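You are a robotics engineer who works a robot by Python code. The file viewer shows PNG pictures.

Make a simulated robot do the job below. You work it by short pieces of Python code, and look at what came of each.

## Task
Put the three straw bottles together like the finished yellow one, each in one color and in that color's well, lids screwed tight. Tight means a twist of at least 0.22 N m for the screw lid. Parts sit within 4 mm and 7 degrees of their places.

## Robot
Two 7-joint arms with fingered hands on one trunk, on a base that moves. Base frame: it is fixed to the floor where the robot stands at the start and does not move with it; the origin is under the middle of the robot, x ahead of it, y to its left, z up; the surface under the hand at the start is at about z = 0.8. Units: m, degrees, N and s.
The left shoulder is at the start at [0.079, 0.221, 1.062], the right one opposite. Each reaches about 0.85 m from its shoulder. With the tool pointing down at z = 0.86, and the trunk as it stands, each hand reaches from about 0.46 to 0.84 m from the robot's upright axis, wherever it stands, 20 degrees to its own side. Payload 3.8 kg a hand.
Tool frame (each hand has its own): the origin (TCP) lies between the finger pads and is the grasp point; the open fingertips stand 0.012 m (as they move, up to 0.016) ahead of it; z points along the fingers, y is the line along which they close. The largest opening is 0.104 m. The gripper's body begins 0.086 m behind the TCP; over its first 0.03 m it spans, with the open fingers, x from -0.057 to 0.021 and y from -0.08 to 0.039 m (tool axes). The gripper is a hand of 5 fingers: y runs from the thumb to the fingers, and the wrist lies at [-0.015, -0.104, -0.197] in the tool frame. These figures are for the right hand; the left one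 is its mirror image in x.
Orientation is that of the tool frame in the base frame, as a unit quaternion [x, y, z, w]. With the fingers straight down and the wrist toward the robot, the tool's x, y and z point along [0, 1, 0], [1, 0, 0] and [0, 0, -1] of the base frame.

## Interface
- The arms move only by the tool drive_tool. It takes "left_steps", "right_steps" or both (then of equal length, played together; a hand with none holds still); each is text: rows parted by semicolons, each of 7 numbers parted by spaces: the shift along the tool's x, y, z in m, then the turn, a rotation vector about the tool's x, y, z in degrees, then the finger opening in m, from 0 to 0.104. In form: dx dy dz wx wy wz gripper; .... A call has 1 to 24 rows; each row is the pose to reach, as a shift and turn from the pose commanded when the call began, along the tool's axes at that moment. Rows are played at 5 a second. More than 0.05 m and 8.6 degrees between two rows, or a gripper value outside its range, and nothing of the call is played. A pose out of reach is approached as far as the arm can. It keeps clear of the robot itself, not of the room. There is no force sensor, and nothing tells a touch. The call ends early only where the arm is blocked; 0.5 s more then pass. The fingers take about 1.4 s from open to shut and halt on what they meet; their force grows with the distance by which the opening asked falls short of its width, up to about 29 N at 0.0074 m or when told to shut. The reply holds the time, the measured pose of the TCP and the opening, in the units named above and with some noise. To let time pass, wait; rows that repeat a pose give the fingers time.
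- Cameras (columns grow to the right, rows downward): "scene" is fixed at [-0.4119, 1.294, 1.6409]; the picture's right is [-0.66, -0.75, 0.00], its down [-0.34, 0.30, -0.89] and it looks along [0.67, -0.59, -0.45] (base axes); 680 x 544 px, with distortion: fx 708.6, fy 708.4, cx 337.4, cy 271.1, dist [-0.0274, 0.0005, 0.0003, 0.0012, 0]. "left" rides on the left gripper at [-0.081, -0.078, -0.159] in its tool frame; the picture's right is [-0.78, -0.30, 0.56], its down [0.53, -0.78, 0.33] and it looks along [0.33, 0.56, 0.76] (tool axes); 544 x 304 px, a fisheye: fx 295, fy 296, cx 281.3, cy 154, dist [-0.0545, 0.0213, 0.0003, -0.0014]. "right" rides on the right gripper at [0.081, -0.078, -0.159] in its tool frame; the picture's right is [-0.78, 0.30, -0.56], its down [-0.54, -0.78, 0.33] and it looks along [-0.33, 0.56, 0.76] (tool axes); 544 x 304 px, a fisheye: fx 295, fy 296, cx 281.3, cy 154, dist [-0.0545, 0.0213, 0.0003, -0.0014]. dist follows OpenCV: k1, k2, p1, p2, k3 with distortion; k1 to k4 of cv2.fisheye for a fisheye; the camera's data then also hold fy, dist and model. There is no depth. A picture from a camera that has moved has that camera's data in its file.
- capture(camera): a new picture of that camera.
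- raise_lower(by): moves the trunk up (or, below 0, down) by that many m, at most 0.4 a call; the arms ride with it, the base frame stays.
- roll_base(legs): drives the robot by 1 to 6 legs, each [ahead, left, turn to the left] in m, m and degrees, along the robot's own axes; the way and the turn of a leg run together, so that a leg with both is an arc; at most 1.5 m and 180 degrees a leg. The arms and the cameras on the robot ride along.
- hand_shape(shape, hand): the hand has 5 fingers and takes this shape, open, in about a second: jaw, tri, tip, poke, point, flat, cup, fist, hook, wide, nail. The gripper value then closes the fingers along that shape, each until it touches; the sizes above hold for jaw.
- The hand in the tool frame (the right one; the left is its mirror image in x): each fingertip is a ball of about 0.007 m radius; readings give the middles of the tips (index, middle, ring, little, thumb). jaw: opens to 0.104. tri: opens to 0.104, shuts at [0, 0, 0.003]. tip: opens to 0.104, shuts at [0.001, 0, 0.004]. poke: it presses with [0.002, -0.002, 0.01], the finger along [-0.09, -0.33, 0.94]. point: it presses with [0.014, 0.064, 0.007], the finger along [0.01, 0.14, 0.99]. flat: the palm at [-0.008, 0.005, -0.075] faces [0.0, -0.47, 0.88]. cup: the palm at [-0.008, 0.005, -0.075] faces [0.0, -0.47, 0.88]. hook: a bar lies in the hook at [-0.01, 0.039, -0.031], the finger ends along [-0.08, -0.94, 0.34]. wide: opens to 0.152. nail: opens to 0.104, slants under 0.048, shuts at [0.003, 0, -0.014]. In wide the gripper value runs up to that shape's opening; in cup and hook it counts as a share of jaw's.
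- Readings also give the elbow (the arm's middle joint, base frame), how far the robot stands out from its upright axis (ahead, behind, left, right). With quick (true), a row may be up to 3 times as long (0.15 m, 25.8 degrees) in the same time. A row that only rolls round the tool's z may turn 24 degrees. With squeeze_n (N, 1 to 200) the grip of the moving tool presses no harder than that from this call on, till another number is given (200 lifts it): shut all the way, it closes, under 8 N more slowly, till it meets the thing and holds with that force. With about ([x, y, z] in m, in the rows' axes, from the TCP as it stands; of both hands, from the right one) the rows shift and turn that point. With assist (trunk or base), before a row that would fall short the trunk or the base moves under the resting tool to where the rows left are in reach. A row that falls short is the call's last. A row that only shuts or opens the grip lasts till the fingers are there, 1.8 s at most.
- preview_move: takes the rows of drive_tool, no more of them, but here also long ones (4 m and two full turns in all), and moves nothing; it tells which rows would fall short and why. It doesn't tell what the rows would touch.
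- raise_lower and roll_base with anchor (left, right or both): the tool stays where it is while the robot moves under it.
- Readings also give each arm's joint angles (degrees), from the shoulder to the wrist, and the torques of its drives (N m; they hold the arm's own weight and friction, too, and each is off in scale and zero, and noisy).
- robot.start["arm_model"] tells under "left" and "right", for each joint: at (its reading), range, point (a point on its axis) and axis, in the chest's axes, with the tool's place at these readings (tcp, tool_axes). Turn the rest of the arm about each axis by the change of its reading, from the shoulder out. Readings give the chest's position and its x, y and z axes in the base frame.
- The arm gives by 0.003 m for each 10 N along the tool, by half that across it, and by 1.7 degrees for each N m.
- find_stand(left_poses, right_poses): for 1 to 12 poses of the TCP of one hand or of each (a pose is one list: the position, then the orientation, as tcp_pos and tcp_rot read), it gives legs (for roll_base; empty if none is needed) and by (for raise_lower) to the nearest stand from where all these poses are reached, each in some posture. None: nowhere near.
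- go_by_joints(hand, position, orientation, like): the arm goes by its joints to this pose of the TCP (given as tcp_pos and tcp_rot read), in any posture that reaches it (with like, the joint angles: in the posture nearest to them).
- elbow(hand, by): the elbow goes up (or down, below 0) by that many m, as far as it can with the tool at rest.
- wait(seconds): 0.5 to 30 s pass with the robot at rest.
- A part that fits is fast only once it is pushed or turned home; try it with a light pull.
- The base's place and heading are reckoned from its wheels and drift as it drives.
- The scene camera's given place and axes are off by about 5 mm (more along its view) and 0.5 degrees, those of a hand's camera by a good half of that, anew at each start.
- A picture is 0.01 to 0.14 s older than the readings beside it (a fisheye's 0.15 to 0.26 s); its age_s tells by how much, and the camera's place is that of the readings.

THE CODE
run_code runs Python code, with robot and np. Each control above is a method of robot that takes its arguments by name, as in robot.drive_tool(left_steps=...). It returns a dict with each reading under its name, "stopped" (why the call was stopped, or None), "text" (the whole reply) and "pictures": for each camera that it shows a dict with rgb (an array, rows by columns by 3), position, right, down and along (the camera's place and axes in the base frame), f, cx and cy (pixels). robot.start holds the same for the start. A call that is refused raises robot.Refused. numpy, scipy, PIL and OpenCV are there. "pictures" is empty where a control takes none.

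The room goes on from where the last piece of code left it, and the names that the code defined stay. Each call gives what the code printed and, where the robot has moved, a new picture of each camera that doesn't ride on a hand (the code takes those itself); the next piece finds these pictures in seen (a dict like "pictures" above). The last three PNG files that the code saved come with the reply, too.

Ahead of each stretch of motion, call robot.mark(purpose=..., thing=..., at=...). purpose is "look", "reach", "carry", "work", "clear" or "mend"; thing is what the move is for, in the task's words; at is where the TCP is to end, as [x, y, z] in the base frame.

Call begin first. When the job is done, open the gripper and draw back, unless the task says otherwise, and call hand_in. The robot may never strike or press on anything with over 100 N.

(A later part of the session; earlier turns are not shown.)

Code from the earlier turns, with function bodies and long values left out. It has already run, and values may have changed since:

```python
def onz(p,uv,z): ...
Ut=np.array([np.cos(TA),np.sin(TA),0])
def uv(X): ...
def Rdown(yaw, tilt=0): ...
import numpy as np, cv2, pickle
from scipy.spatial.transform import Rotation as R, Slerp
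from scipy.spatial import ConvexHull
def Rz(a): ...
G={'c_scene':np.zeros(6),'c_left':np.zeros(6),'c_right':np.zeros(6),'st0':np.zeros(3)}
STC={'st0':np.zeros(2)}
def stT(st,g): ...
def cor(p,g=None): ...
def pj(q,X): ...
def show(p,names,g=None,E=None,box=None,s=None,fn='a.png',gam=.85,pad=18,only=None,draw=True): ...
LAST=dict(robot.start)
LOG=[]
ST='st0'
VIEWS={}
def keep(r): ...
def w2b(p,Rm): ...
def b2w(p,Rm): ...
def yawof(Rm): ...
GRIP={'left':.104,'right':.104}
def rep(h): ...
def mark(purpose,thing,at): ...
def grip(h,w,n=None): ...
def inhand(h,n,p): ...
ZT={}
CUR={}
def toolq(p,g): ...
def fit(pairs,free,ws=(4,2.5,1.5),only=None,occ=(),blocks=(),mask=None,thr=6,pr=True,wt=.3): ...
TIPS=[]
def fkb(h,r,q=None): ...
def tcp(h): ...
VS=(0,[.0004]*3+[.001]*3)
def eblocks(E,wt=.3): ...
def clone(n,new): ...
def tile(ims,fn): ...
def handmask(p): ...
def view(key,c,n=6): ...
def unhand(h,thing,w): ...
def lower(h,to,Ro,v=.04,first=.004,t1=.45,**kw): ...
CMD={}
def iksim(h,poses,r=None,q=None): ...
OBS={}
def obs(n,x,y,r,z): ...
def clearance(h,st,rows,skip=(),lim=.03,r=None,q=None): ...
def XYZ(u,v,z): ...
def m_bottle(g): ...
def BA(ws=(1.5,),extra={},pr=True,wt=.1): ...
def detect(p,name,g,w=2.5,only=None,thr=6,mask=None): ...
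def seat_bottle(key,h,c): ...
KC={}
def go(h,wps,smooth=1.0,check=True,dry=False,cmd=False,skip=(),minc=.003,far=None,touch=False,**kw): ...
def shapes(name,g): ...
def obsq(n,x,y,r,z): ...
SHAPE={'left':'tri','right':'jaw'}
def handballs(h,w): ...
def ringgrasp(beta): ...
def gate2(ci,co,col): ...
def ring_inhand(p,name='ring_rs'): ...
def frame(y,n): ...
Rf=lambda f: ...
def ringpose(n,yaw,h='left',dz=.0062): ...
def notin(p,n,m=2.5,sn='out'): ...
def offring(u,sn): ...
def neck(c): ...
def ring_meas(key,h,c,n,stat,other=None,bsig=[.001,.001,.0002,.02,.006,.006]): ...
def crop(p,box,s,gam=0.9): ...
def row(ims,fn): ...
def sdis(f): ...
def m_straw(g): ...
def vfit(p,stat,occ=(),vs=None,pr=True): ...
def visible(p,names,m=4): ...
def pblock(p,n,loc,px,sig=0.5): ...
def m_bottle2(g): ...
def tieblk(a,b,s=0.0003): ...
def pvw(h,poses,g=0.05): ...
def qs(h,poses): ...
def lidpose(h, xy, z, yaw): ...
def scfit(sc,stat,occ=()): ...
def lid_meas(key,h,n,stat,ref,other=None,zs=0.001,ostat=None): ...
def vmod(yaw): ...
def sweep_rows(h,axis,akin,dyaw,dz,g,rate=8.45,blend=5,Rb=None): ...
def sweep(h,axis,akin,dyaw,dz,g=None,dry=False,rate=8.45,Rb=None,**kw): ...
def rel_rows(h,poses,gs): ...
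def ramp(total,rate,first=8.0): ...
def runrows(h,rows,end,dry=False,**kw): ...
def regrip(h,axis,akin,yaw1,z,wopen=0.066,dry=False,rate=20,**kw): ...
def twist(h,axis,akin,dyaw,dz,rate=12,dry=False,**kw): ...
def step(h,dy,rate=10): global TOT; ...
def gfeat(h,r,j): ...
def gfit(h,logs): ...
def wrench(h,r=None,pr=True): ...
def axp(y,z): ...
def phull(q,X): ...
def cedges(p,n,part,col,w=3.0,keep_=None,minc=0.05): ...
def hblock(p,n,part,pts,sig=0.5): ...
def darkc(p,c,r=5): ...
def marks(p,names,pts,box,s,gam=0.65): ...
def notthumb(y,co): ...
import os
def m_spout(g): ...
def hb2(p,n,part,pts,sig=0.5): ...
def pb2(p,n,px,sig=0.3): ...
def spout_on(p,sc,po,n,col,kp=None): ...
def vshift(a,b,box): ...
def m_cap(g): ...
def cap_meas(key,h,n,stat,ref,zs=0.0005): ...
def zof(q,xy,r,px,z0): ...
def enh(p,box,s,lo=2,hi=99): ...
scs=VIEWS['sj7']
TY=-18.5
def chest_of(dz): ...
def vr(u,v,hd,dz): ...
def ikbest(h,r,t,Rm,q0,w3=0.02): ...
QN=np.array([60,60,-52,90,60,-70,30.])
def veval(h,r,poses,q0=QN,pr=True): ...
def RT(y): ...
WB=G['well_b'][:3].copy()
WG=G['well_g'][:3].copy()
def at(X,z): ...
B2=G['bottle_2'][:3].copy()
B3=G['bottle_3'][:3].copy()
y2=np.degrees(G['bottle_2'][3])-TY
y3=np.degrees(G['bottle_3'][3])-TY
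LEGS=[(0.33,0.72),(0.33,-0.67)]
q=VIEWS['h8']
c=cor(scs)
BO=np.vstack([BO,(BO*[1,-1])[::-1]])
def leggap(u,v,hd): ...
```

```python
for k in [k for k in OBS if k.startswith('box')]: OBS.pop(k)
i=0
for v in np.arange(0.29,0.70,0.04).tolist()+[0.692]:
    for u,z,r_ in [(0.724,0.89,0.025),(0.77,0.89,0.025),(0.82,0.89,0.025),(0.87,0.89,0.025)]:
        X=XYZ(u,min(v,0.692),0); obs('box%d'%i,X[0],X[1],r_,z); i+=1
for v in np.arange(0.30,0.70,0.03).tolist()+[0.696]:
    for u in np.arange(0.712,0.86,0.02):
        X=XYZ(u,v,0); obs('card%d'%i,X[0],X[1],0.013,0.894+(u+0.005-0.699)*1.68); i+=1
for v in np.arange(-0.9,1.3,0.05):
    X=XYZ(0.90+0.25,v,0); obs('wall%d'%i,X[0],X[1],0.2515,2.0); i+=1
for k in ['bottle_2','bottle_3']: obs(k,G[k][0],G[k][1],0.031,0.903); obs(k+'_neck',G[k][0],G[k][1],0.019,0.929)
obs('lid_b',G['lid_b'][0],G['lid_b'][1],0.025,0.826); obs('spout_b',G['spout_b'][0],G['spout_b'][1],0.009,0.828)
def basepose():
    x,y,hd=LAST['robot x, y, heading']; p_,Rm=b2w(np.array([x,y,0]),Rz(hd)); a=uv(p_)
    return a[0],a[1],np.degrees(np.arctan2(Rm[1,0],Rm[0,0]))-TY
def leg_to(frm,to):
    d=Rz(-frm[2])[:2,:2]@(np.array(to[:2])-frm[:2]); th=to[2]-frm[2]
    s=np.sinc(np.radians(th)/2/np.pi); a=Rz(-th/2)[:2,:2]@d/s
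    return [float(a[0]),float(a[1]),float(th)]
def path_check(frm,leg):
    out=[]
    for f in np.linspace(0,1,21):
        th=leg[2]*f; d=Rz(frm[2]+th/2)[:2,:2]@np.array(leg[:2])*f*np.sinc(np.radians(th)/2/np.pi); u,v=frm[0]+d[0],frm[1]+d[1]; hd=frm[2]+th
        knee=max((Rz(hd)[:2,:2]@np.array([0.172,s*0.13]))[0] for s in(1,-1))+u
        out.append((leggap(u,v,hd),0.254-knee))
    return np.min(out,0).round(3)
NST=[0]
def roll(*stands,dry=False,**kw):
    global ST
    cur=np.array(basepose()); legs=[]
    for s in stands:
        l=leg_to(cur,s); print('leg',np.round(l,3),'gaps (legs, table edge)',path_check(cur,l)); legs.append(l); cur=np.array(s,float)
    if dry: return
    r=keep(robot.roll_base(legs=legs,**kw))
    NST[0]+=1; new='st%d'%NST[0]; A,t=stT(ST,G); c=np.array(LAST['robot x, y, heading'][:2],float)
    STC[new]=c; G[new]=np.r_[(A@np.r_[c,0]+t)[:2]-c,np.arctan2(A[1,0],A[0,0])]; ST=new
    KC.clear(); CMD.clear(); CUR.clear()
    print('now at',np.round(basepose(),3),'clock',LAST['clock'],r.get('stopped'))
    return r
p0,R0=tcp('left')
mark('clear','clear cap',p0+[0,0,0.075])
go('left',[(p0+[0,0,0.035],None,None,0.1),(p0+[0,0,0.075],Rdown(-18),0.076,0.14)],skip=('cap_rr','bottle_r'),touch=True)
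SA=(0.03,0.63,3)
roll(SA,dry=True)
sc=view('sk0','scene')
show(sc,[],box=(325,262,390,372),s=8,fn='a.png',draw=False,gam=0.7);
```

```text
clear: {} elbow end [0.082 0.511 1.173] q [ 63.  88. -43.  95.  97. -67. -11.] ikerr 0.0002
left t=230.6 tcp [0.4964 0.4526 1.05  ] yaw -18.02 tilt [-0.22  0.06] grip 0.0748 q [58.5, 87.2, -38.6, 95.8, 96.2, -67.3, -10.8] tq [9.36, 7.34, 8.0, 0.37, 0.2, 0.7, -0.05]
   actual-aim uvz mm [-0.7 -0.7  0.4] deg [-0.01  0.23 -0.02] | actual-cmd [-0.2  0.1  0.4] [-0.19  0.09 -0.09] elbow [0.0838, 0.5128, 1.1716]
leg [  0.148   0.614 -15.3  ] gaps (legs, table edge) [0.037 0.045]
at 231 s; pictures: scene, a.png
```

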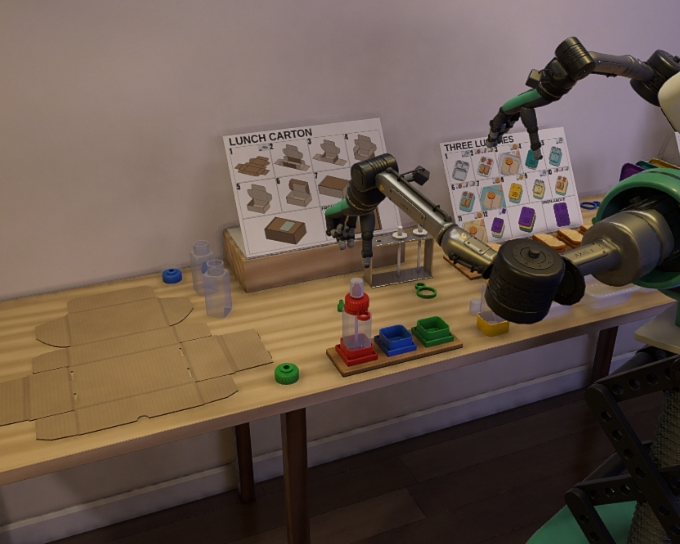

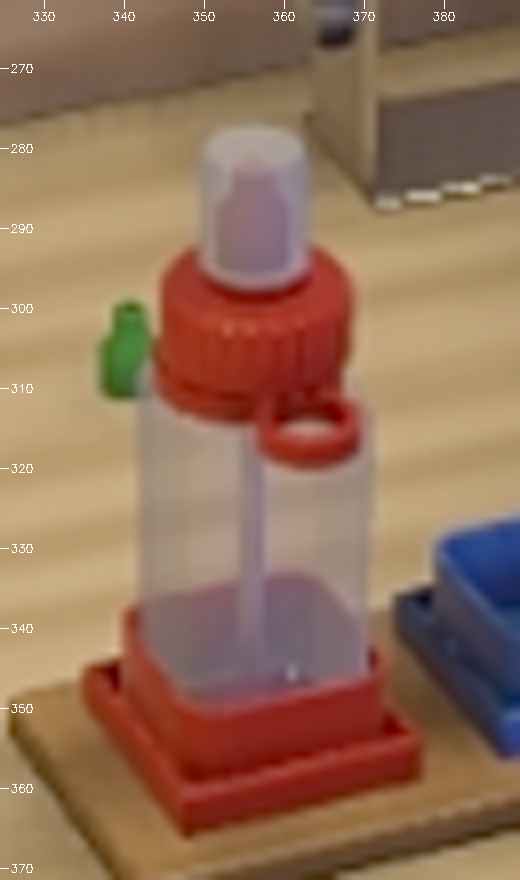

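```python
mark('reach','bottle',at(B2,0.895))
roll(SA)
pl=view('k1','left'); pr_=view('ok1','right'); pr_.pop('hm',None); sc=view('sk1','scene')
ALL=['well_r','well_b','well_g','boot_b2','boot_g2','lid_g','spout_g','ring_g','lid_b','bottle_2','bottle_3','lid_r2','ring_r4','straw_2','straw_3','cap_2']
show(pl,visible(pl,ALL),box=(0,0,544,304),s=2,fn='a.png'); show(pr_,visible(pr_,ALL),box=(0,0,544,304),s=2,fn='b.png');
print(LAST['text'])
```

```text
leg [  0.148   0.614 -15.3  ] gaps (legs, table edge) [0.037 0.045]
STOPPED stopped in leg 1: the robot was blocked (the scanner: something stands in the base's way); the commanded pose is now the measured one
now at [0.028 0.61  3.7  ] clock 238.8 stopped in leg 1: the robot was blocked (the scanner: something stands in the base's way); the commanded pose is now the measured one
clock: 238.8
left_tcp_pos: [0.818, 0.8777, 1.0503]
left_tcp_rot: [0.879, 0.477, 0.001, -0.002]
left_grip_width: 0.0756
left_shape: tri
left_fingertips: [[-0.0086, 0.0453, 0.0033], [0.0088, 0.0452, 0.0044], [0.0246, -0.007, -0.056], [0.0365, -0.0074, -0.0621], [0.0002, -0.046, 0.0032]]
left_joint angles: [58.5, 87.3, -38.6, 95.8, 96.2, -67.3, -10.9]
left_joint torques: [8.88, 6.77, 7.83, 0.22, 0.12, 0.76, 0.0]
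left_elbow: [0.4334, 1.0421, 1.1707]
right_tcp_pos: [0.6495, 0.5285, 1.1919]
right_tcp_rot: [0.793, 0.61, -0.001, 0.0]
right_grip_width: 0.1038
right_shape: jaw
right_fingertips: [[0.0062, 0.0588, 0.0034], [-0.011, 0.0587, 0.0041], [-0.0287, 0.0591, 0.0004], [-0.0429, 0.0573, -0.0185], [-0.0004, -0.0585, 0.0026]]
right_joint angles: [124.2, 13.9, -79.8, 98.9, -97.7, 99.3, -96.4]
right_joint torques: [13.38, 1.53, 7.05, -3.15, -0.79, -0.1, 0.02]
right_elbow: [0.4387, 0.2381, 1.3135]
trunk travel left (down, up): [-0.249, 0.207]
robot x, y, heading: [0.2201, 0.5691, -14.8]
stands out: [0.571, 0.322, 0.567, 0.334]
chest position: [0.2256, 0.5684, 1.1764]
chest axes: [[0.9599, -0.2563, -0.1136], [0.2579, 0.9662, -0.0001], [0.1098, -0.0292, 0.9935]]
stopped in leg 1: the robot was blocked (the scanner: something stands in the base's way); the commanded pose is now the measured one
at 239 s; pictures: scene, a.png, b.png
```

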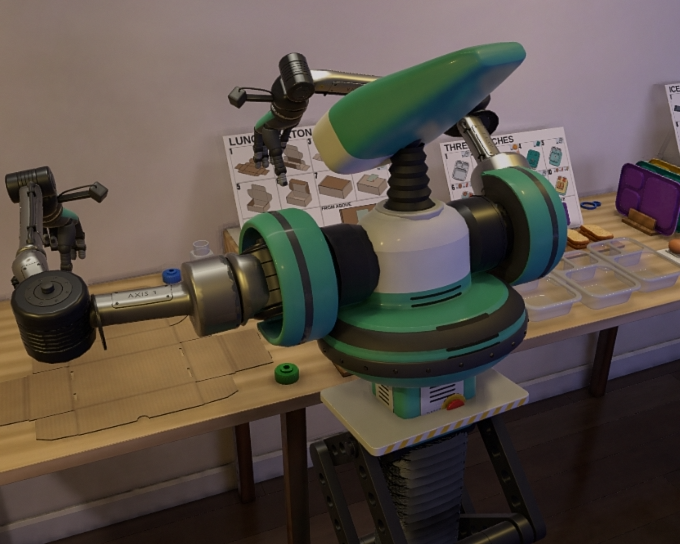

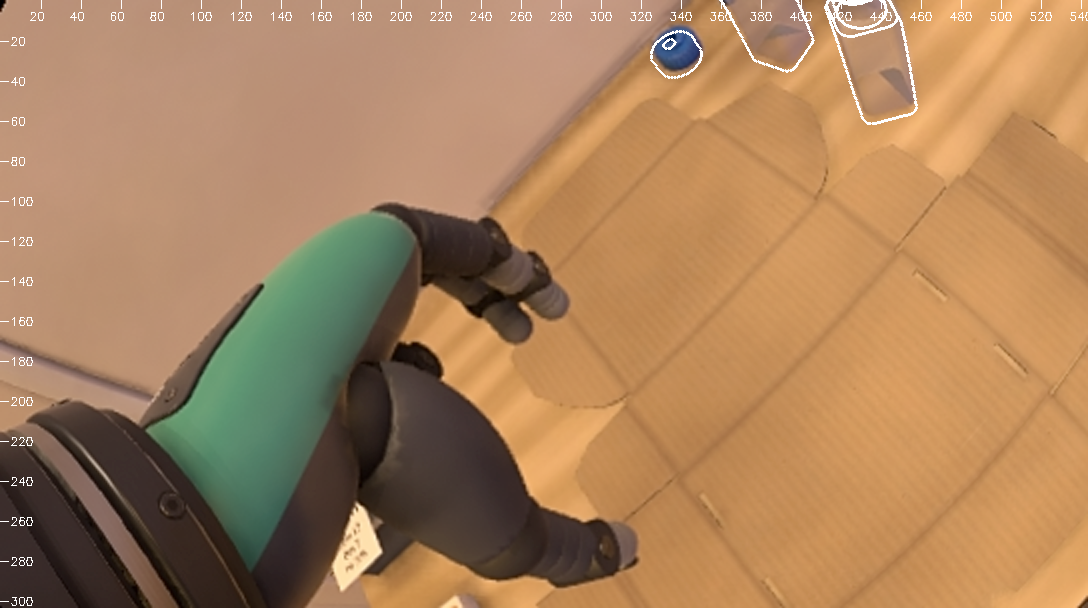

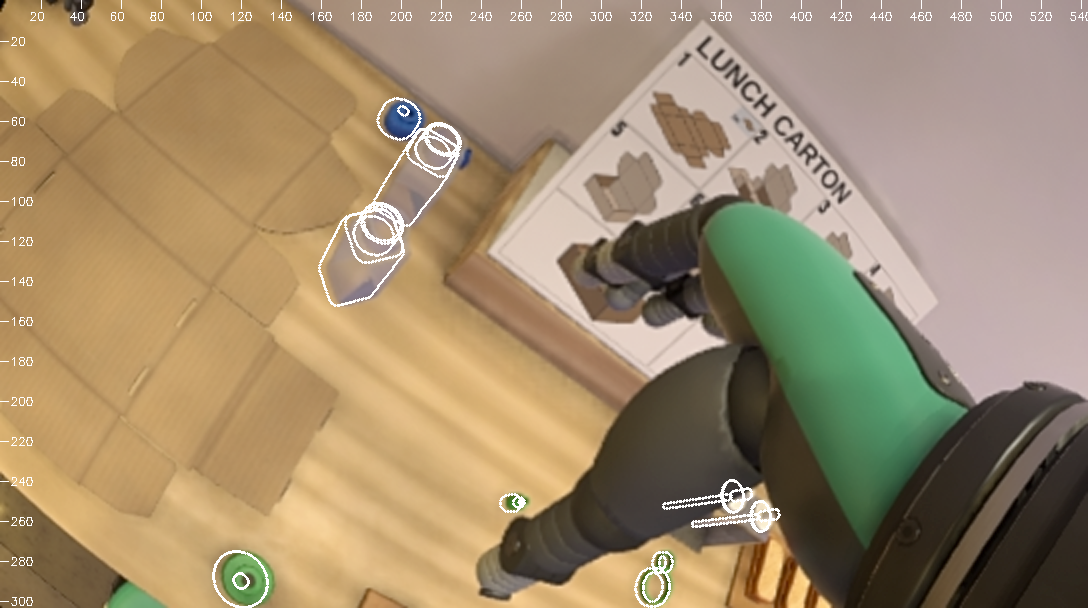

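```python
def locate(prs,sig=(0.006,0.006,0.01),ws=(4,2.5,1.5)):
    return fit(prs,{ST:(None,list(sig))},ws=ws,wt=0.08,thr=3)
E=locate([(pl,['lid_b','bottle_2','bottle_3']),(pr_,['lid_b','bottle_2','bottle_3','lid_g','spout_g','ring_g'])])
print(np.round(basepose(),4))
r=dict(LAST)
hv=at(B2,1.0)
for q3 in (-55,-75,-90):
    q0=QN.copy(); q0[2]=q3
    q_,e=ikbest('right',r,hv,RT(y2),q0,w3=0.2); p_,Rq,ax_,pt=fkb('right',r,q_); print(q3,q_.round(0),e,'elbow uvz',uv(b2w(pt[3],np.eye(3))[0]).round(3))
    q_,e=ikbest('right',r,at(B2,0.895),RT(y2),q_,w3=0.2); p_,Rq,ax_,pt=fkb('right',r,q_); print('   ',q_.round(0),e,'elbow uvz',uv(b2w(pt[3],np.eye(3))[0]).round(3))
enh(sc,(560,150,680,260),9).save('a.png')
```

```text
med res 0.235 n 941
st1 [-0.0022  0.0056  0.0025] [0.0002 0.0005 0.0008]
[0.0243 0.6141 3.8408]
-55 [ 83.  -8. -55.  49.  56. -69.  -3.] 0.0007413504841561318 elbow uvz [0.361 0.478 1.121]
    [ 72.  -9. -55.  46.  50. -60.  -6.] 4.00910116396628e-05 elbow uvz [0.345 0.482 1.071]
-75 [ 92.  -3. -75.  49.  75. -61.   2.] 0.0008274111768449873 elbow uvz [0.369 0.462 1.157]
    [ 81.  -5. -75.  46.  68. -53.  -1.] 4.174946986357106e-05 elbow uvz [0.36  0.467 1.101]
-90 [ 99.  -2. -90.  49.  91. -55.   2.] 0.0008767585706163762 elbow uvz [0.37  0.458 1.186]
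    [ 88.  -4. -90.  46.  83. -47.   1.] 4.841104449693915e-05 elbow uvz [0.366 0.464 1.128]
at 239 s; pictures: a.png
```

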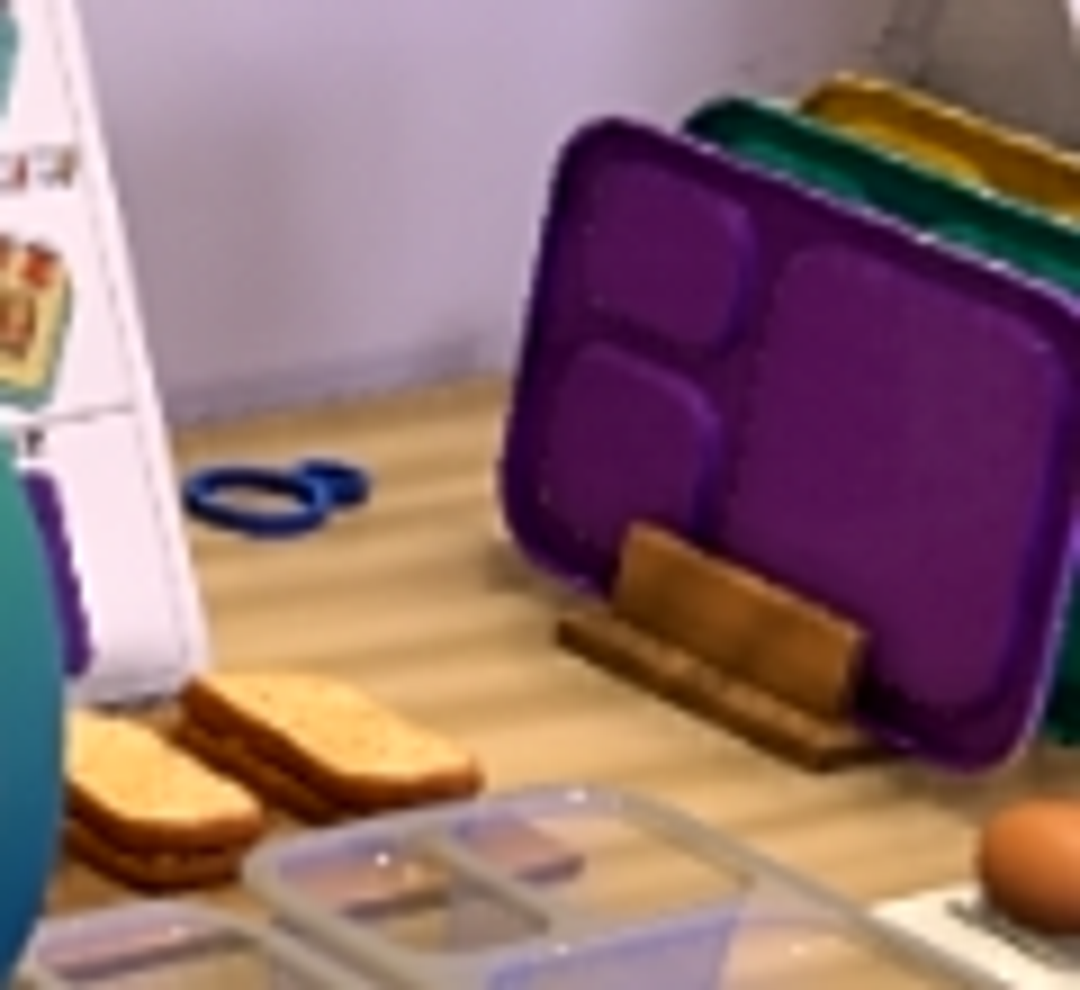

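```python
def jsim(h,q1,n=20):
    r=dict(LAST); q0=np.array(r[h+'_joint angles']); res={}
    for f in np.linspace(0,1,n+1):
        q=q0+(np.array(q1)-q0)*f; p_,Rq,ax_,pt=fkb(h,r,q); t,Rm=b2w(p_,Rq)
        B=[(nm,t+Rm@np.array(c),rr) for nm,c,rr in handballs(h,0.1)]
        d=min((np.hypot(max(0,np.hypot(c[0]-o[0],c[1]-o[1])-o[2]),max(0,c[2]-o[3]))-rr,k,nm) for k,o in OBS.items() for nm,c,rr in B)
        if int(round(f*n))%2==0: print('%.1f'%f,uv(t).round(3),'z axis',uv(Rm[:,2]).round(2),'%.3f'%d[0],d[1:])
tg=XYZ(0.54,0.77,1.06); q0=QN.copy(); q0[2]=-68
q1,e=ikbest('right',dict(LAST),tg,RT(45),q0,w3=0.2); print(q1.round(0),e)
jsim('right',q1)
```

```text
[ 90.  10. -68.  86.  63. -78.  30.] 0.00020666684743293664
0.0 [0.446 0.713 1.192] z axis [-0. -0. -1.] 0.237 ('cap_rr', 'thumb')
0.1 [0.387 0.791 1.183] z axis [-0.35  0.36 -0.86] 0.254 ('cap_rr', 'curl')
0.2 [0.333 0.853 1.221] z axis [-0.61  0.64 -0.47] 0.280 ('cap_rr', 'curl')
0.3 [0.314 0.892 1.293] z axis [-0.62  0.79  0.07] 0.317 ('cap_rr', 'palm')
0.4 [0.344 0.908 1.366] z axis [-0.32  0.79  0.52] 0.338 ('cap_rr', 'wrist')
0.5 [0.418 0.903 1.409] z axis [0.18 0.69 0.7 ] 0.329 ('cap_rr', 'wrist')
0.6 [0.508 0.885 1.4  ] z axis [0.66 0.54 0.53] 0.316 ('cap_rr', 'cam')
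0.7 [0.583 0.86  1.338] z axis [0.93 0.37 0.08] 0.281 ('cap_rr', 'cam')
0.8 [0.617 0.832 1.241] z axis [ 0.86  0.23 -0.45] 0.231 ('card165', 'thumb')
0.9 [0.6   0.802 1.139] z axis [ 0.5   0.11 -0.86] 0.196 ('bottle_2_neck', 'thumb')
1.0 [0.54 0.77 1.06] z axis [ 0. -0. -1.] 0.134 ('bottle_2_neck', 'finger')
at 239 s; pictures: none, as the robot has not moved
```

```python
tg=XYZ(0.57,0.78,1.045)
q1,e=ikbest('right',dict(LAST),tg,RT(48),q0,w3=0.2); print(q1.round(0),e)
tb,Rb=w2b(tg,RT(48))
mark('reach','bottle',at(B2,0.895))
try:
    r=keep(robot.go_by_joints(hand='right',position=tb.tolist(),orientation=R.from_matrix(Rb).as_quat().tolist(),like=q1.tolist()))
    keep(robot.hand_shape(shape='tri',hand='right')); SHAPE['right']='tri'; GRIP['right']=0.104
except robot.Refused as e: print('refused',e)
rep('right'); print(LAST['right_fingertips'],LAST['right_elbow'],LAST['chest position'])
p=view('k2','right')
show(p,visible(p,ALL+['spout_b']),box=(0,0,544,304),s=2,fn='a.png');
print(sdis(handmask))
```

```text
[ 89.   7. -68.  76.  64. -74.  21.] 0.00028059332081457634
right t=244.1 tcp [0.7885 0.5587 1.0444] yaw 29.47 tilt [ 0.11 -0.09] grip 0.102 q [87.2, 6.0, -65.7, 76.3, 61.4, -75.2, 20.6] tq [17.72, -1.5, 7.55, 1.76, -0.23, 0.76, -0.02]
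[[0.0084, 0.058, 0.0022], [-0.0094, 0.0584, 0.0039], [-0.0251, -0.0068, -0.053], [-0.0356, -0.0088, -0.0563], [-0.0004, -0.0585, 0.0026]] [0.487, 0.2633, 1.1387] [0.2257, 0.5683, 1.1761]
MAKE_CELL:m p #'cam' [] ->h np .zeros|self #(304, 544) np .uint8 call2 STORE_DEREF:m h #'left' COMPARE_OP:bool(==) POP_JUMP_IF_FALSE:to L1 #<code object <lambda> at 0x7f5a71f8b030, file "<string>", line 3> MAKE_FUNCTION: JUMP_FORWARD:to L2 #<code object <lambda> at 0x7f5a71ecb3f0, file "<string>", line 3> MAKE_FUNCTION: ->mir pj toolq p G call2 np .array|self p #'rd' [] h #'_fingertips' op+ [] call1 call2 ->tips cv2 .fillPoly|self m mir BUILD_LIST:0 #((0, 212), (30, 198), (70, 205), (130, 138), (160, 112), (192, 100), (212, 105), (212, 168), (222, 176), (224, 190), (244, 208), (264, 240), (268, 270), (250, 291), (180, 258), (160, 304), (0, 304)) LIST_EXTEND:1 call1 .round|self call0 .astype|self np .int32 call1 BUILD_LIST:1 #1 call3 POP_TOP: np .linspace|self #0 #6.283 #16 call3 ->a np .c_ np .cos|self a call1 np .sin|self a call1 BUILD_TUPLE:2 [] ->C m BUILD_TUPLE:1 #<code object hl at 0x7f5a71f69a30, file "<string>", line 7> MAKE_FUNCTION: SET_FUNCTION_ATTRIBUTE:closure ->hl tips #0 [] mir #(274, 149) BUILD_LIST:1 call1 #0 [] op- STORE_FAST_LOAD_FAST:k, k #0 COPY:2 COPY:2 [] h #'left' COMPARE_OP:bool(==) POP_JUMP_IF_FALSE:to L3 #1 JUMP_FORWARD:to L4 #-1 op*= SWAP:3 SWAP:2 STORE_SUBSCR: hl mir #(195, 100) #246 k #0 [] #0.6 op* op+ #106 k #1 [] #0.5 op* op+ BUILD_TUPLE:2 #268 k #0 [] #0.9 op* op+ #123 k #1 [] #0.8 op* op+ BUILD_TUPLE:2 #(205, 140) BUILD_LIST:4 call1 tips #0 [] #9.5 C op* op+ call2 POP_TOP: hl mir #(205, 135) #233 k #0 [] #0.7 op* op+ #156 k #1 [] #0.7 op* op+ BUILD_TUPLE:2 #(240, 125) BUILD_LIST:3 call1 tips #1 [] #9.5 C op* op+ call2 POP_TOP: hl mir #(258, 238) #(250, 290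) BUILD_LIST:2 call1 tips #4 [] #12.5 C op* op+ tips #4 [] mir #(255, 14) BUILD_LIST:1 call1 #0 [] op+ mir #(281, 0) BUILD_LIST:1 call1 #0 [] op- #8 C op* op+ call3 POP_TOP: cv2 .dilate|self m np .ones|self #(3, 3) np .uint8 call2 call2 #0 COMPARE_OP:> p #'hm' STORE_SUBSCR: RETURN_CONST:None np .array|self a float call2 RETURN_VALUE: np .array|self a float call2 #-1 #1 BUILD_LIST:2 op* #565 #-3 BUILD_LIST:2 op+ RETURN_VALUE: COPY_FREE_VARS:1 cv2 .fillConvexPoly|self m cv2 .convexHull|self np .vstack|self ps call1 .round|self call0 .astype|self np .int32 call1 call1 #1 call3 POP_TOP: RETURN_CONST:None
at 244 s; pictures: scene, a.png
```

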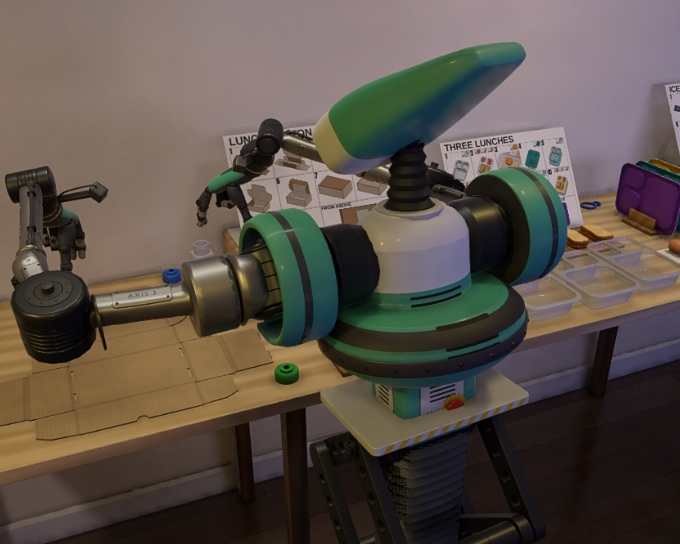

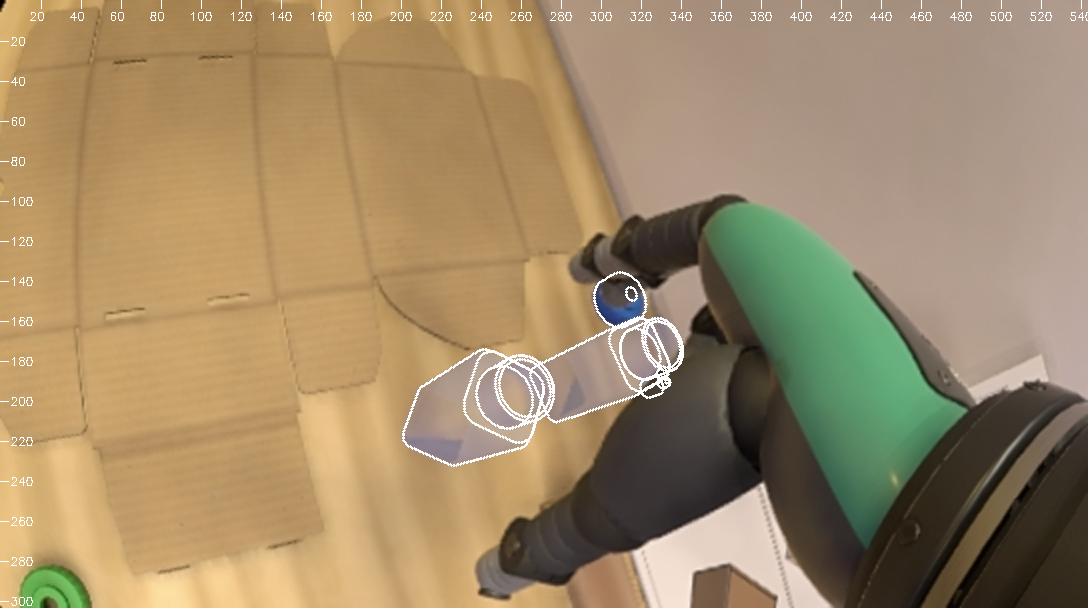

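```python
print([(t[0]['cam'],t[0]['key']) for t in TIPS])
prs=[(p,['bottle_2','bottle_3','lid_g','lid_b']),(pl,['lid_b','bottle_2','bottle_3']),(pr_,['lid_b','bottle_2','bottle_3','lid_g','spout_g','ring_g']),(scs,['bottle_2','bottle_3','lid_b']),(VIEWS['g3'],['bottle_2','bottle_3','lid_b'])]
fre={ST:(None,[0.003,0.003,0.005]),'bottle_2':(None,[0.002,0.002,0,0.05,0,0]),'bottle_3':(None,[0.002,0.002,0,0.05,0,0]),'lid_b':(None,[0.002,0.002,0,0,0,0]),p['vk']:VS,pl['vk']:VS,pr_['vk']:VS}
E=fit(prs,fre,ws=(2,1.5,1.2),thr=3,wt=0.1,only={'bottle':['out','lip','mouth'],'lid':['out','hole'],'spout':['out'],'ring':['out','in']})
a=show(p,['bottle_2','bottle_3'],E=[e for e in E if e[0] is p],box=(190,150,350,240),s=7,fn='a.png')
tp=pj(toolq(p,G),np.array(LAST['right_fingertips'])); print(tp)
b=marks(p,[],tp,(225,110,345,304),5); tile([b],'b.png'); os.remove('tmp.png')
```

```text
[('left', 'a1'), ('left', 'a1'), ('left', 'a2'), ('left', 'a2'), ('right', '0right'), ('right', '0right')]
med res 0.171 n 1893
st1 [-0.002   0.0063  0.0016] [0.0004 0.0006 0.0009]
bottle_2 [0.8559 0.5582 0.8002] [34.94  0.    0.  ] moved [-0.   0.2  0. ] sd [0.22 0.17 0.  ] [0.62 0.   0.  ]
bottle_3 [0.9691 0.5261 0.8002] [-10.56   0.     0.  ] moved [-0.4  0.4  0. ] sd [0.3  0.22 0.  ] [0.83 0.   0.  ]
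lid_b [1.0778 0.558  0.8002] [0. 0. 0.] moved [-0.2  0.   0. ] sd [0.41 0.36 0.  ] [0. 0. 0.]
v_k2 [ 0.2 -0.1  0.2] [ 0.01 -0.05  0.  ] sd [0.3 0.3 0.3] [0.05 0.05 0.05]
v_k1 [-0.2  0.1 -0.1] [ 0.03 -0.03 -0.02] sd [0.4 0.4 0.4] [0.04 0.05 0.05]
v_ok1 [-0.   0.1  0.2] [ 0.   -0.03  0.03] sd [0.4 0.3 0.3] [0.04 0.04 0.04]
[[292.663  133.4244]
 [308.6994 146.357 ]
 [362.8469 214.4158]
 [377.743  223.8621]
 [250.0597 285.3263]]
at 244 s; pictures: a.png, b.png
```

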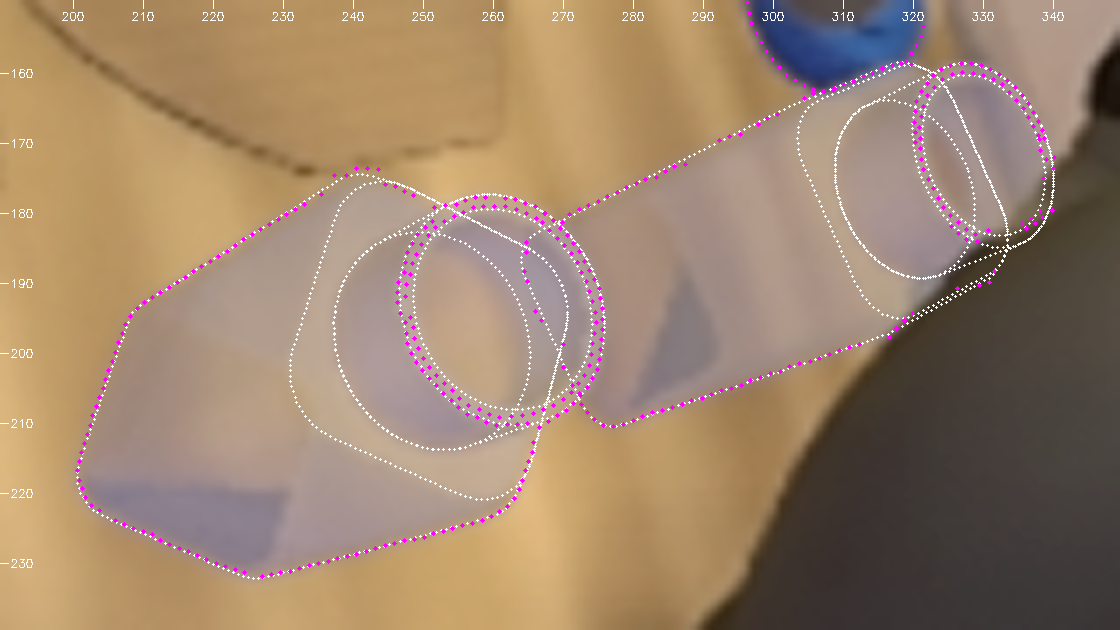

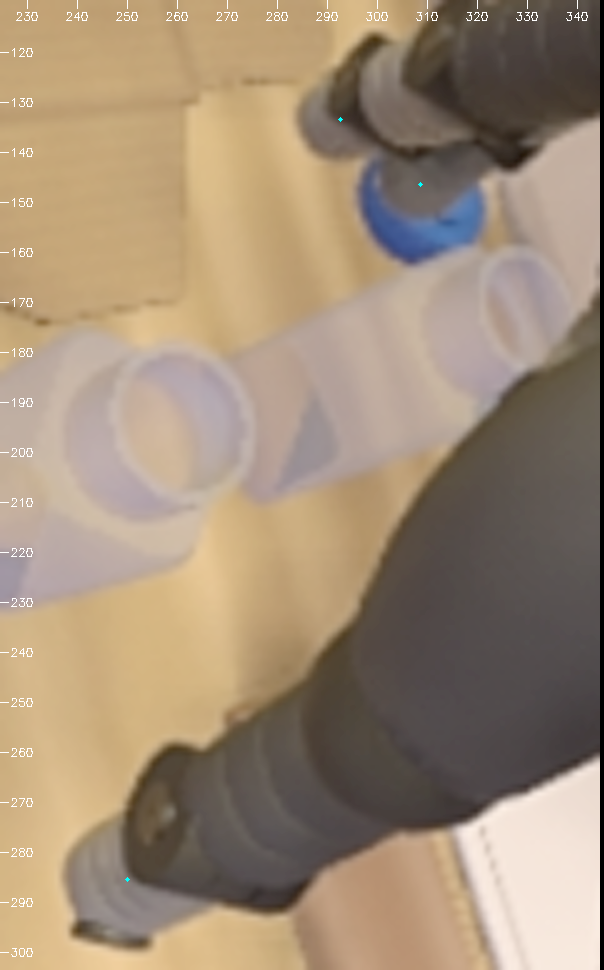

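```python
B2=G['bottle_2'][:3].copy(); Rg=Rdown(np.degrees(G['bottle_2'][3]))
sv={k:OBS.pop(k) for k in ['bottle_2','bottle_2_neck']}
tg=B2+[0,0,0.095]-Rg@np.array([-0.0004,-0.0025,0])
go('right',[(tg+[0,0,0.075],Rg,0.078,0.15),(tg+[0,0,0.02],Rg,0.076,0.12),(tg,Rg,0.076,0.06)])
p=view('k3','right')
vfit(p,['bottle_2','bottle_3'],vs=(0,[0.001,0.001,0.0005,0.001,0.001,0.001]))
t,Rm=tcp('right'); print('bottle in tool',Rm.T@(B2-t), yawof(Rm)-np.degrees(G['bottle_2'][3]))
show(p,['bottle_2','bottle_3'],box=(150,100,400,304),s=4,fn='a.png');
```

```text
clear: {} elbow end [0.489 0.332 1.091] q [ 78.  -7. -67.  44.  62. -56.  -4.] ikerr 0.0002
right t=246.4 tcp [0.8574 0.5601 0.8951] yaw 34.69 tilt [-0.08  0.18] grip 0.0762 q [84.9, -4.8, -83.7, 44.0, 77.7, -49.6, -1.3] tq [18.23, -1.38, 6.04, 1.92, -0.04, 0.86, 0.06]
   actual-aim uvz mm [-0.3  0.  -0.1] deg [ 0.15  0.13 -0.24] | actual-cmd [-0.3  0.  -0.1] [ 0.15  0.13 -0.24] elbow [0.4935, 0.3225, 1.1187]
med res 0.268 n 362
v_k3 [0.6 0.6 0.5] [-0.   -0.01  0.01] sd [0.3 0.2 0.4] [0.05 0.05 0.06]
bottle in tool [-0.001  -0.0032  0.0954] -0.24185211608912027
at 246 s; pictures: scene, a.png
```

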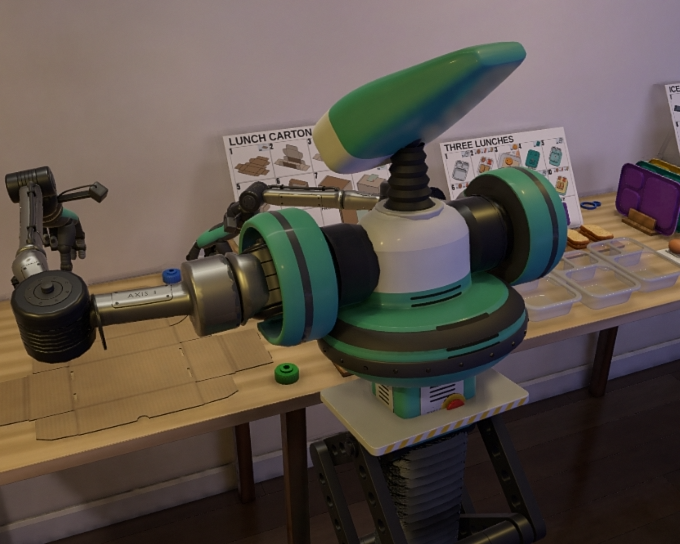

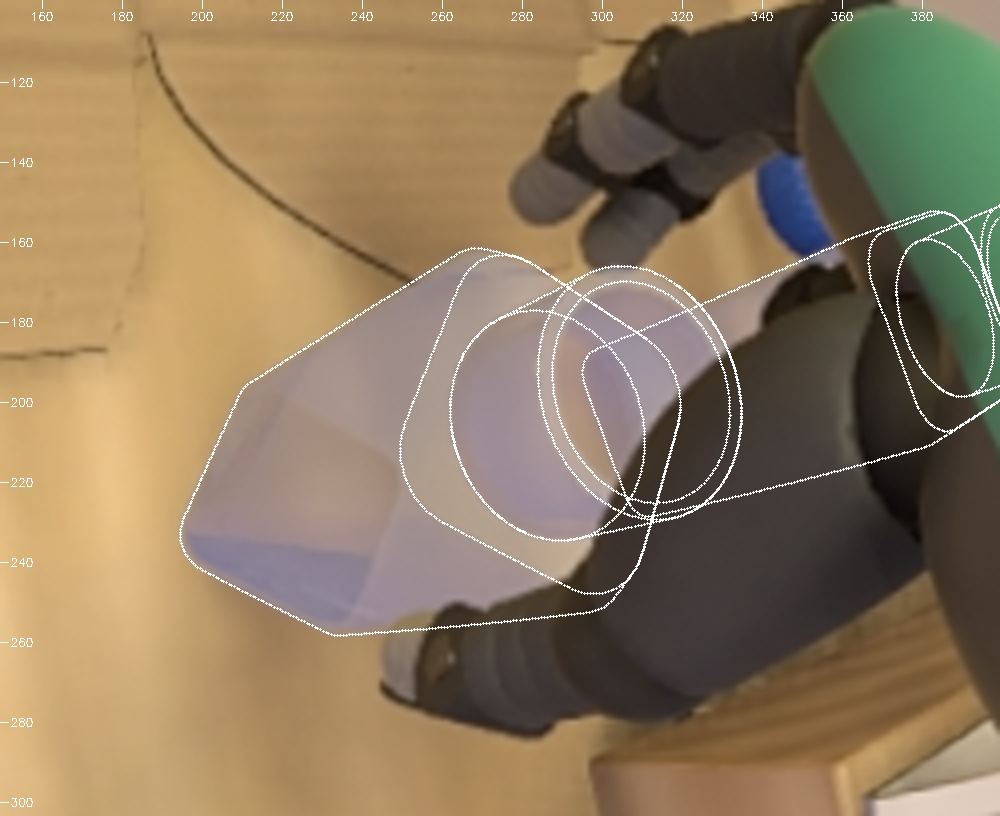

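```python
grip('right',0.0,25)
p=view('k4','right'); clone('bottle_2','bottle_gh'); ZT.pop('bottle_gh',None)
G[p['vk']][:]=G['v_k3']
E=fit([(p,['bottle_gh'])],{'bottle_gh':(None,[0.003,0.003,0.0002,0.05,0.01,0.01])},ws=(4,2.5,1.5),wt=0.1,thr=3,only={'bottle':['out','lip','mouth']})
inhand('right','bottle_gh',p)
show(p,['bottle_gh'],E=E,box=(170,130,370,290),s=5,fn='a.png')
RG=G['ring_g'][:3].copy(); yg=np.degrees(G['ring_g'][3]); RGt=RG+0.0278*np.array([np.cos(np.radians(yg)),np.sin(np.radians(yg)),0])
for st in [(-0.03,0.15,12,0.1),(-0.02,0.10,22,0.1),(-0.05,0.18,15,0.1)]:
    print(st); r=vr(*st)
    veval('left',r,[('blue 0',at(WB,0.91),RT(0)),('blue hi',at(WB,1.09),RT(0)),('straw2 high',at(G['straw_2'],1.08),RT(-10)),('straw3 high',at(G['straw_3'],1.08),RT(-15)),('ringpick',at(RGt,0.793),Rdown(yg-90)),('green0',at(WG,0.945),RT(0)),('ring place',at(WG-0.028*np.r_[Ut[:2],0],0.914),RT(95))]+[('green %d'%y,at(WG,0.945),RT(y)) for y in [80,0,-110]]+[('lid',at(G['lid_g'],0.813),RT(70))])
    veval('right',r,[('green 90',at(WG,0.91),RT(90)),('straw3 high',at(G['straw_3'],1.08),RT(20)),('straw2 high',at(G['straw_2'],1.08),RT(20))])
```

```text
right t=248.1 tcp [0.8578 0.5608 0.8957] yaw 34.73 tilt [-0.09  0.15] grip 0.0469 q [84.9, -4.8, -83.7, 44.1, 77.7, -49.7, -1.3] tq [18.77, -1.8, 5.86, 0.76, 0.03, 0.76, 0.0]
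[[0.0088, 0.0279, 0.0036], [-0.0093, 0.0302, 0.0038], [-0.0254, -0.0073, -0.0548], [-0.0357, -0.0083, -0.0609], [0.0003, -0.0353, 0.0031]]
med res 0.154 n 200
bottle_gh [0.8573 0.5597 0.8002] [34.92  0.19  0.12] moved [ 1.4  1.5 -0. ] sd [0.21 0.17 0.19] [0.72 0.12 0.11]
in hand bottle_gh [-0.0009 -0.0011  0.0955] yaw 0.19 axis [-0.05 -0.  ]
(-0.03, 0.15, 12, 0.1)
   left blue 0 [ 46  88 -52 134  55 -52  44] 
   left blue hi [ 81  85 -51 131  84 -77  35] 
   left straw2 high [ 91  15 -59  60  59 -77  17] 
   left straw3 high [ 88   7 -52  58  53 -79  14] 
   left ringpick [  76   -3  -55   11   89  -79 -101] ERR 5
   left green0 [  91   -1  -53    2   62 -106  -15] ERR 224
   left ring place [  81  -18 -147    2  107 -115  100] ERR 190
   left green 80 [  87  -19 -147    2  107 -115   84] ERR 186
   left green 0 [  91   -1  -54    2   63 -106  -15] ERR 224
   left green -110 [ 74  58 -67 104 116 -88 -78] 
   left lid [ 38  79 -52 100  37 -69  91] 
   right green 90 [ 71  10 -76  95  65 -64   2] 
   right straw3 high [ 87   7 -52  62  41 -86  33] 
   right straw2 high [ 91  -5 -53  47  38 -81  32] 
(-0.02, 0.1, 22, 0.1)
   left blue 0 [ 50  75 -52 123  61 -56  27] 
   left blue hi [ 80  73 -51 120  82 -78  24] 
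   left straw2 high [ 98   5 -69  44  72 -69   6] 
   left straw3 high [ 92  -3 -52  45  56 -75   3] 
   left ringpick [  77   -8  -59   11   90  -77 -105] ERR 25
   left green0 [  92   -1  -53    2   68 -103  -24] ERR 197
   left ring place [  83  -21 -147    2  106 -115   94] ERR 166
   left green 80 [  89  -22 -147    2  107 -115   79] ERR 164
   left green 0 [  92   -1  -54    2   69 -103  -24] ERR 197
   left green -110 [  67   43  -55   91  107 -103  -84] 
   left lid [ 43  59 -44  85  31 -70  72] 
   right green 90 [ 73  13 -76  95  61 -63  10] 
   right straw3 high [ 85  15 -52  70  39 -90  40] 
   right straw2 high [ 92   5 -58  55  41 -85  41] 
(-0.05, 0.18, 15, 0.1)
   left blue 0 [ 49  73 -52 130  50 -63  43] 
   left blue hi [ 78  69 -48 128  76 -85  39] 
   left straw2 high [ 93   0 -53  43  52 -75  11] 
   left straw3 high [ 94  -7 -52  39  52 -74   8] 
   left ringpick [ 76  -9 -57  11  89 -73 -99] ERR 23
   left green0 [  93  -11  -53    2   56 -103   -7] ERR 206
   left ring place [ 130   15 -133  116  100  -85  165] 
   left green 80 [ 106   31 -105  117   74 -110  148] 
   left green 0 [ 55  57 -54 136  44 -82  53] 
   left green -110 [ 65  43 -54  97 105 -96 -73] 
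   left lid [ 33  64 -39  99  29 -79  85] 
   right green 90 [ 61  16 -64 101  60 -72  -4] 
   right straw3 high [ 86  15 -52  66  43 -86  32] 
   right straw2 high [ 91   5 -55  53  42 -82  32]
at 248 s; pictures: scene, a.png
```

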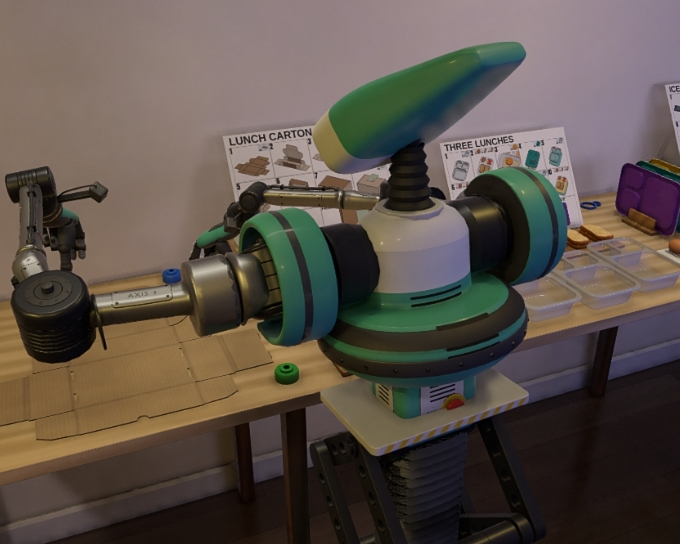

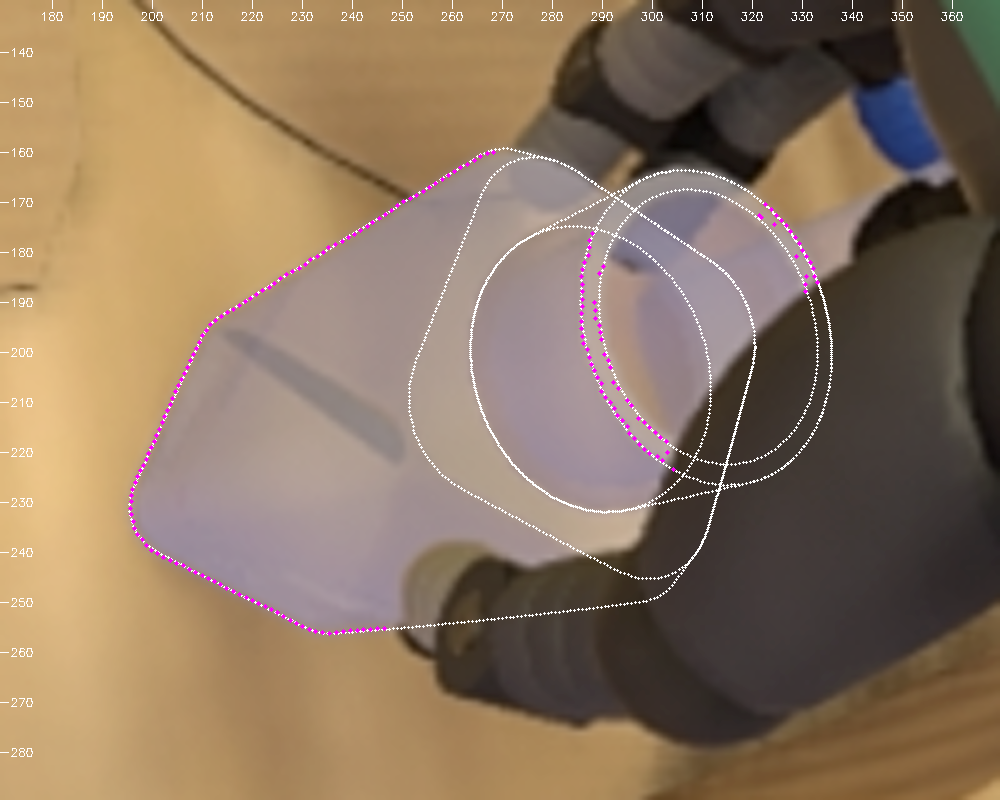

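```python
def veval(h,r,poses,q0=QN,pr=True):
    out=[]
    for nm,t,Rm in poses:
        q,e=ikbest(h,r,t,Rm,q0); out.append((nm,q,e))
        if pr: print('  ',h,nm,q.round(0).astype(int),'ERR %.0f'%e if e>1.5 else '')
    return out
for st in [(0.01,0.06,15,0.1),(0.01,0.04,12,0.1)]:
    print(st,leggap(*st[:3])); r=vr(*st)
    veval('left',r,[('blue 0',at(WB,0.91),RT(0)),('straw2 high',at(G['straw_2'],1.08),RT(-10)),('straw3 high',at(G['straw_3'],1.08),RT(-15)),('ringpick',at(RGt,0.793),Rdown(yg-90)),('ring place',at(WG-0.028*np.r_[Ut[:2],0],0.914),RT(95))]+[('green %d'%y,at(WG,0.945),RT(y)) for y in [95,80,0,-90,-110]]+[('lid',at(G['lid_g'],0.813),RT(70))])
    veval('right',r,[('green 90',at(WG,0.91),RT(90)),('green 90 hi',at(WG,0.96),RT(90)),('straw3 high',at(G['straw_3'],1.08),RT(20)),('straw2 high',at(G['straw_2'],1.08),RT(20))])
print(sdis(go)[:2600])
```

```text
(0.01, 0.06, 15, 0.1) 0.38856513039472096
   left blue 0 [ 43 101 -53 128  72 -37  25] 
   left straw2 high [ 86  24 -52  69  60 -80  10] 
   left straw3 high [ 86  20 -53  70  60 -80  11] 
   left ringpick [  70    9  -52   27   86  -86 -100] 
   left ring place [ 100   60 -106  132   66 -112  151] 
   left green 95 [ 108   56 -108  127   72 -112  149] 
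   left green 80 [  96   62  -96  133   59 -112  132] 
   left green 0 [ 51  94 -52 140  62 -53  42] 
   left green -90 [ 58  72 -51 107 116 -85 -74] 
   left green -110 [ 61  64 -51 101 114 -99 -88] 
   left lid [ 39  80 -52  88  43 -58  79] 
   right green 90 [ 67  -6 -71  82  54 -68   4] 
   right green 90 hi [ 81  -4 -78  84  67 -64  10] 
   right straw3 high [ 94   1 -64  58  47 -84  45] 
   right straw2 high [ 96 -15 -56  34  38 -79  38] 
(0.01, 0.04, 12, 0.1) 0.4035637379021064
   left blue 0 [ 39 109 -53 126  79 -30  20] 
   left straw2 high [ 85  31 -52  72  63 -80   9] 
   left straw3 high [ 85  27 -52  74  62 -81  10] 
   left ringpick [ 68  17 -52  34  88 -87 -99] 
   left ring place [  93   69  -99  134   61 -114  147] 
   left green 95 [ 105   64 -105  130   68 -113  145] 
   left green 80 [  87   70  -87  135   55 -113  128] 
   left green 0 [ 49 104 -53 140  66 -45  40] 
   left green -90 [ 57  79 -52 107 119 -83 -79] 
   left green -110 [ 60  71 -51 101 117 -98 -92] 
   left lid [ 36  85 -52  86  47 -53  79] 
   right green 90 [ 81 -11 -86  73  69 -56   7] 
   right green 90 hi [ 80 -12 -76  75  66 -65   5] 
   right straw3 high [ 98  -8 -67  45  49 -79  42] 
   right straw2 high [107 -23 -89  20  74 -66  39] ERR 9
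MAKE_CELL:rows tcp h call1 ->meas h KC CONTAINS_OP:1 POP_JUMP_IF_FALSE:to L1 meas KC h STORE_SUBSCR: far POP_JUMP_IF_NOT_NONE:to L2 np .linalg .norm|self np .array|self wps #-1 [] #0 [] call1 meas #0 [] op- call1 #0.08 COMPARE_OP:> ->far cmd TO_BOOL: POP_JUMP_IF_FALSE:to L3 CMD h [] JUMP_FORWARD:to L5 far TO_BOOL: POP_JUMP_IF_FALSE:to L4 KC h [] JUMP_FORWARD:to L5 meas ->st plan BUILD_LIST:0 st LIST_EXTEND:1 GRIP h [] LIST_APPEND:1 wps LIST_APPEND:1 smooth LIST_APPEND:1 CALL_INTRINSIC_1:INTRINSIC_LIST_TO_TUPLE CALL_FUNCTION_EX:0 STORE_DEREF:rows check TO_BOOL: POP_JUMP_IF_TRUE:to L6 dry TO_BOOL: POP_JUMP_IF_FALSE:to L9 clearance LOAD_FAST_LOAD_FAST:h, st rows skip call4 UNPACK_SEQUENCE:2 STORE_FAST_STORE_FAST:c, q prev h rows call2 UNPACK_SEQUENCE:2 ->ok ->t ok TO_BOOL: POP_JUMP_IF_FALSE:to L7 dry TO_BOOL: POP_JUMP_IF_TRUE:to L7 LOAD_FAST_LOAD_FAST:c, minc COMPARE_OP:bool(<) POP_JUMP_IF_FALSE:to L9 print len rows call1 #'rows:' t call3 POP_TOP: dry TO_BOOL: POP_JUMP_IF_FALSE:to L8 ok RETURN_VALUE: RuntimeError #'out of reach or too close' call1 RAISE_VARARGS:1 play h rows BUILD_MAP:1 BUILD_TUPLE:1 BUILD_MAP:0 kw DICT_MERGE:1 CALL_FUNCTION_EX:1 ->r rows BUILD_TUPLE:1 #<code object <lambda> at 0x7f5a71f10d50, file "<string>", line 15> MAKE_FUNCTION: SET_FUNCTION_ATTRIBUTE:closure ->ap ap st call1 CMD h STORE_SUBSCR: ap KC h [] call1 KC h STORE_SUBSCR: rep h call1 POP_TOP: tcp h call1 UNPACK_SEQUENCE:2 ->p ->Rm p KC h [] #0 [] op- ->dp R .from_matrix|self Rm KC h [] #1 [] .T op@ call1 .as_rotvec|self call0 ->dr print #'   actual-aim uvz mm' uv p CMD h [] #0 [] op- call1 #1000.0 op* .round|self #1 call1 #'deg' uv np .degrees|self R .from_matrix|self Rm CMD h [] #1 [] .T op@ call1 .as_rotvec|self call0 call1 call1 .round|self #2 call1 #'| actual-cmd' uv dp call1 #1000.0 op* .round|self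 #1 call1 uv np .degrees|self dr call1 call1 .round|self #2 call1 #'elbow' LAST h #'_elbow' op+ [] call9 POP_TOP: r .get|self #'stopped' call1 TO_BOOL: POP_JUMP_IF_FALSE:to L10 KC .pop|self h call1 POP_TOP: r RETURN_VALUE: L10::touch TO_BOOL: POP_JUMP_IF_TRUE:to L11 KC h [] #0 [] #0.4 dp op* op+ rv #0.35 dr op* call1 KC h [] #1 [] op@ BUILD_TUPLE:2 KC h STORE_SUBSCR: L11::r RETURN_VALUE: COPY_FREE_VARS:1 s #0 [] s #1 [] rows #-1 #None #3 BUILD_SLICE:2 BUILD_TUPLE:2 [] op@ op+ s #1 [] rv np .radians|self rows #-1 #3 #6 BUILD_SLICE:2 BUILD_TUPLE:2 [] call1 call1 op@ BUILD_TUPLE:2 RETURN_VALUE:
at 248 s; pictures: none, as the robot has not moved
```

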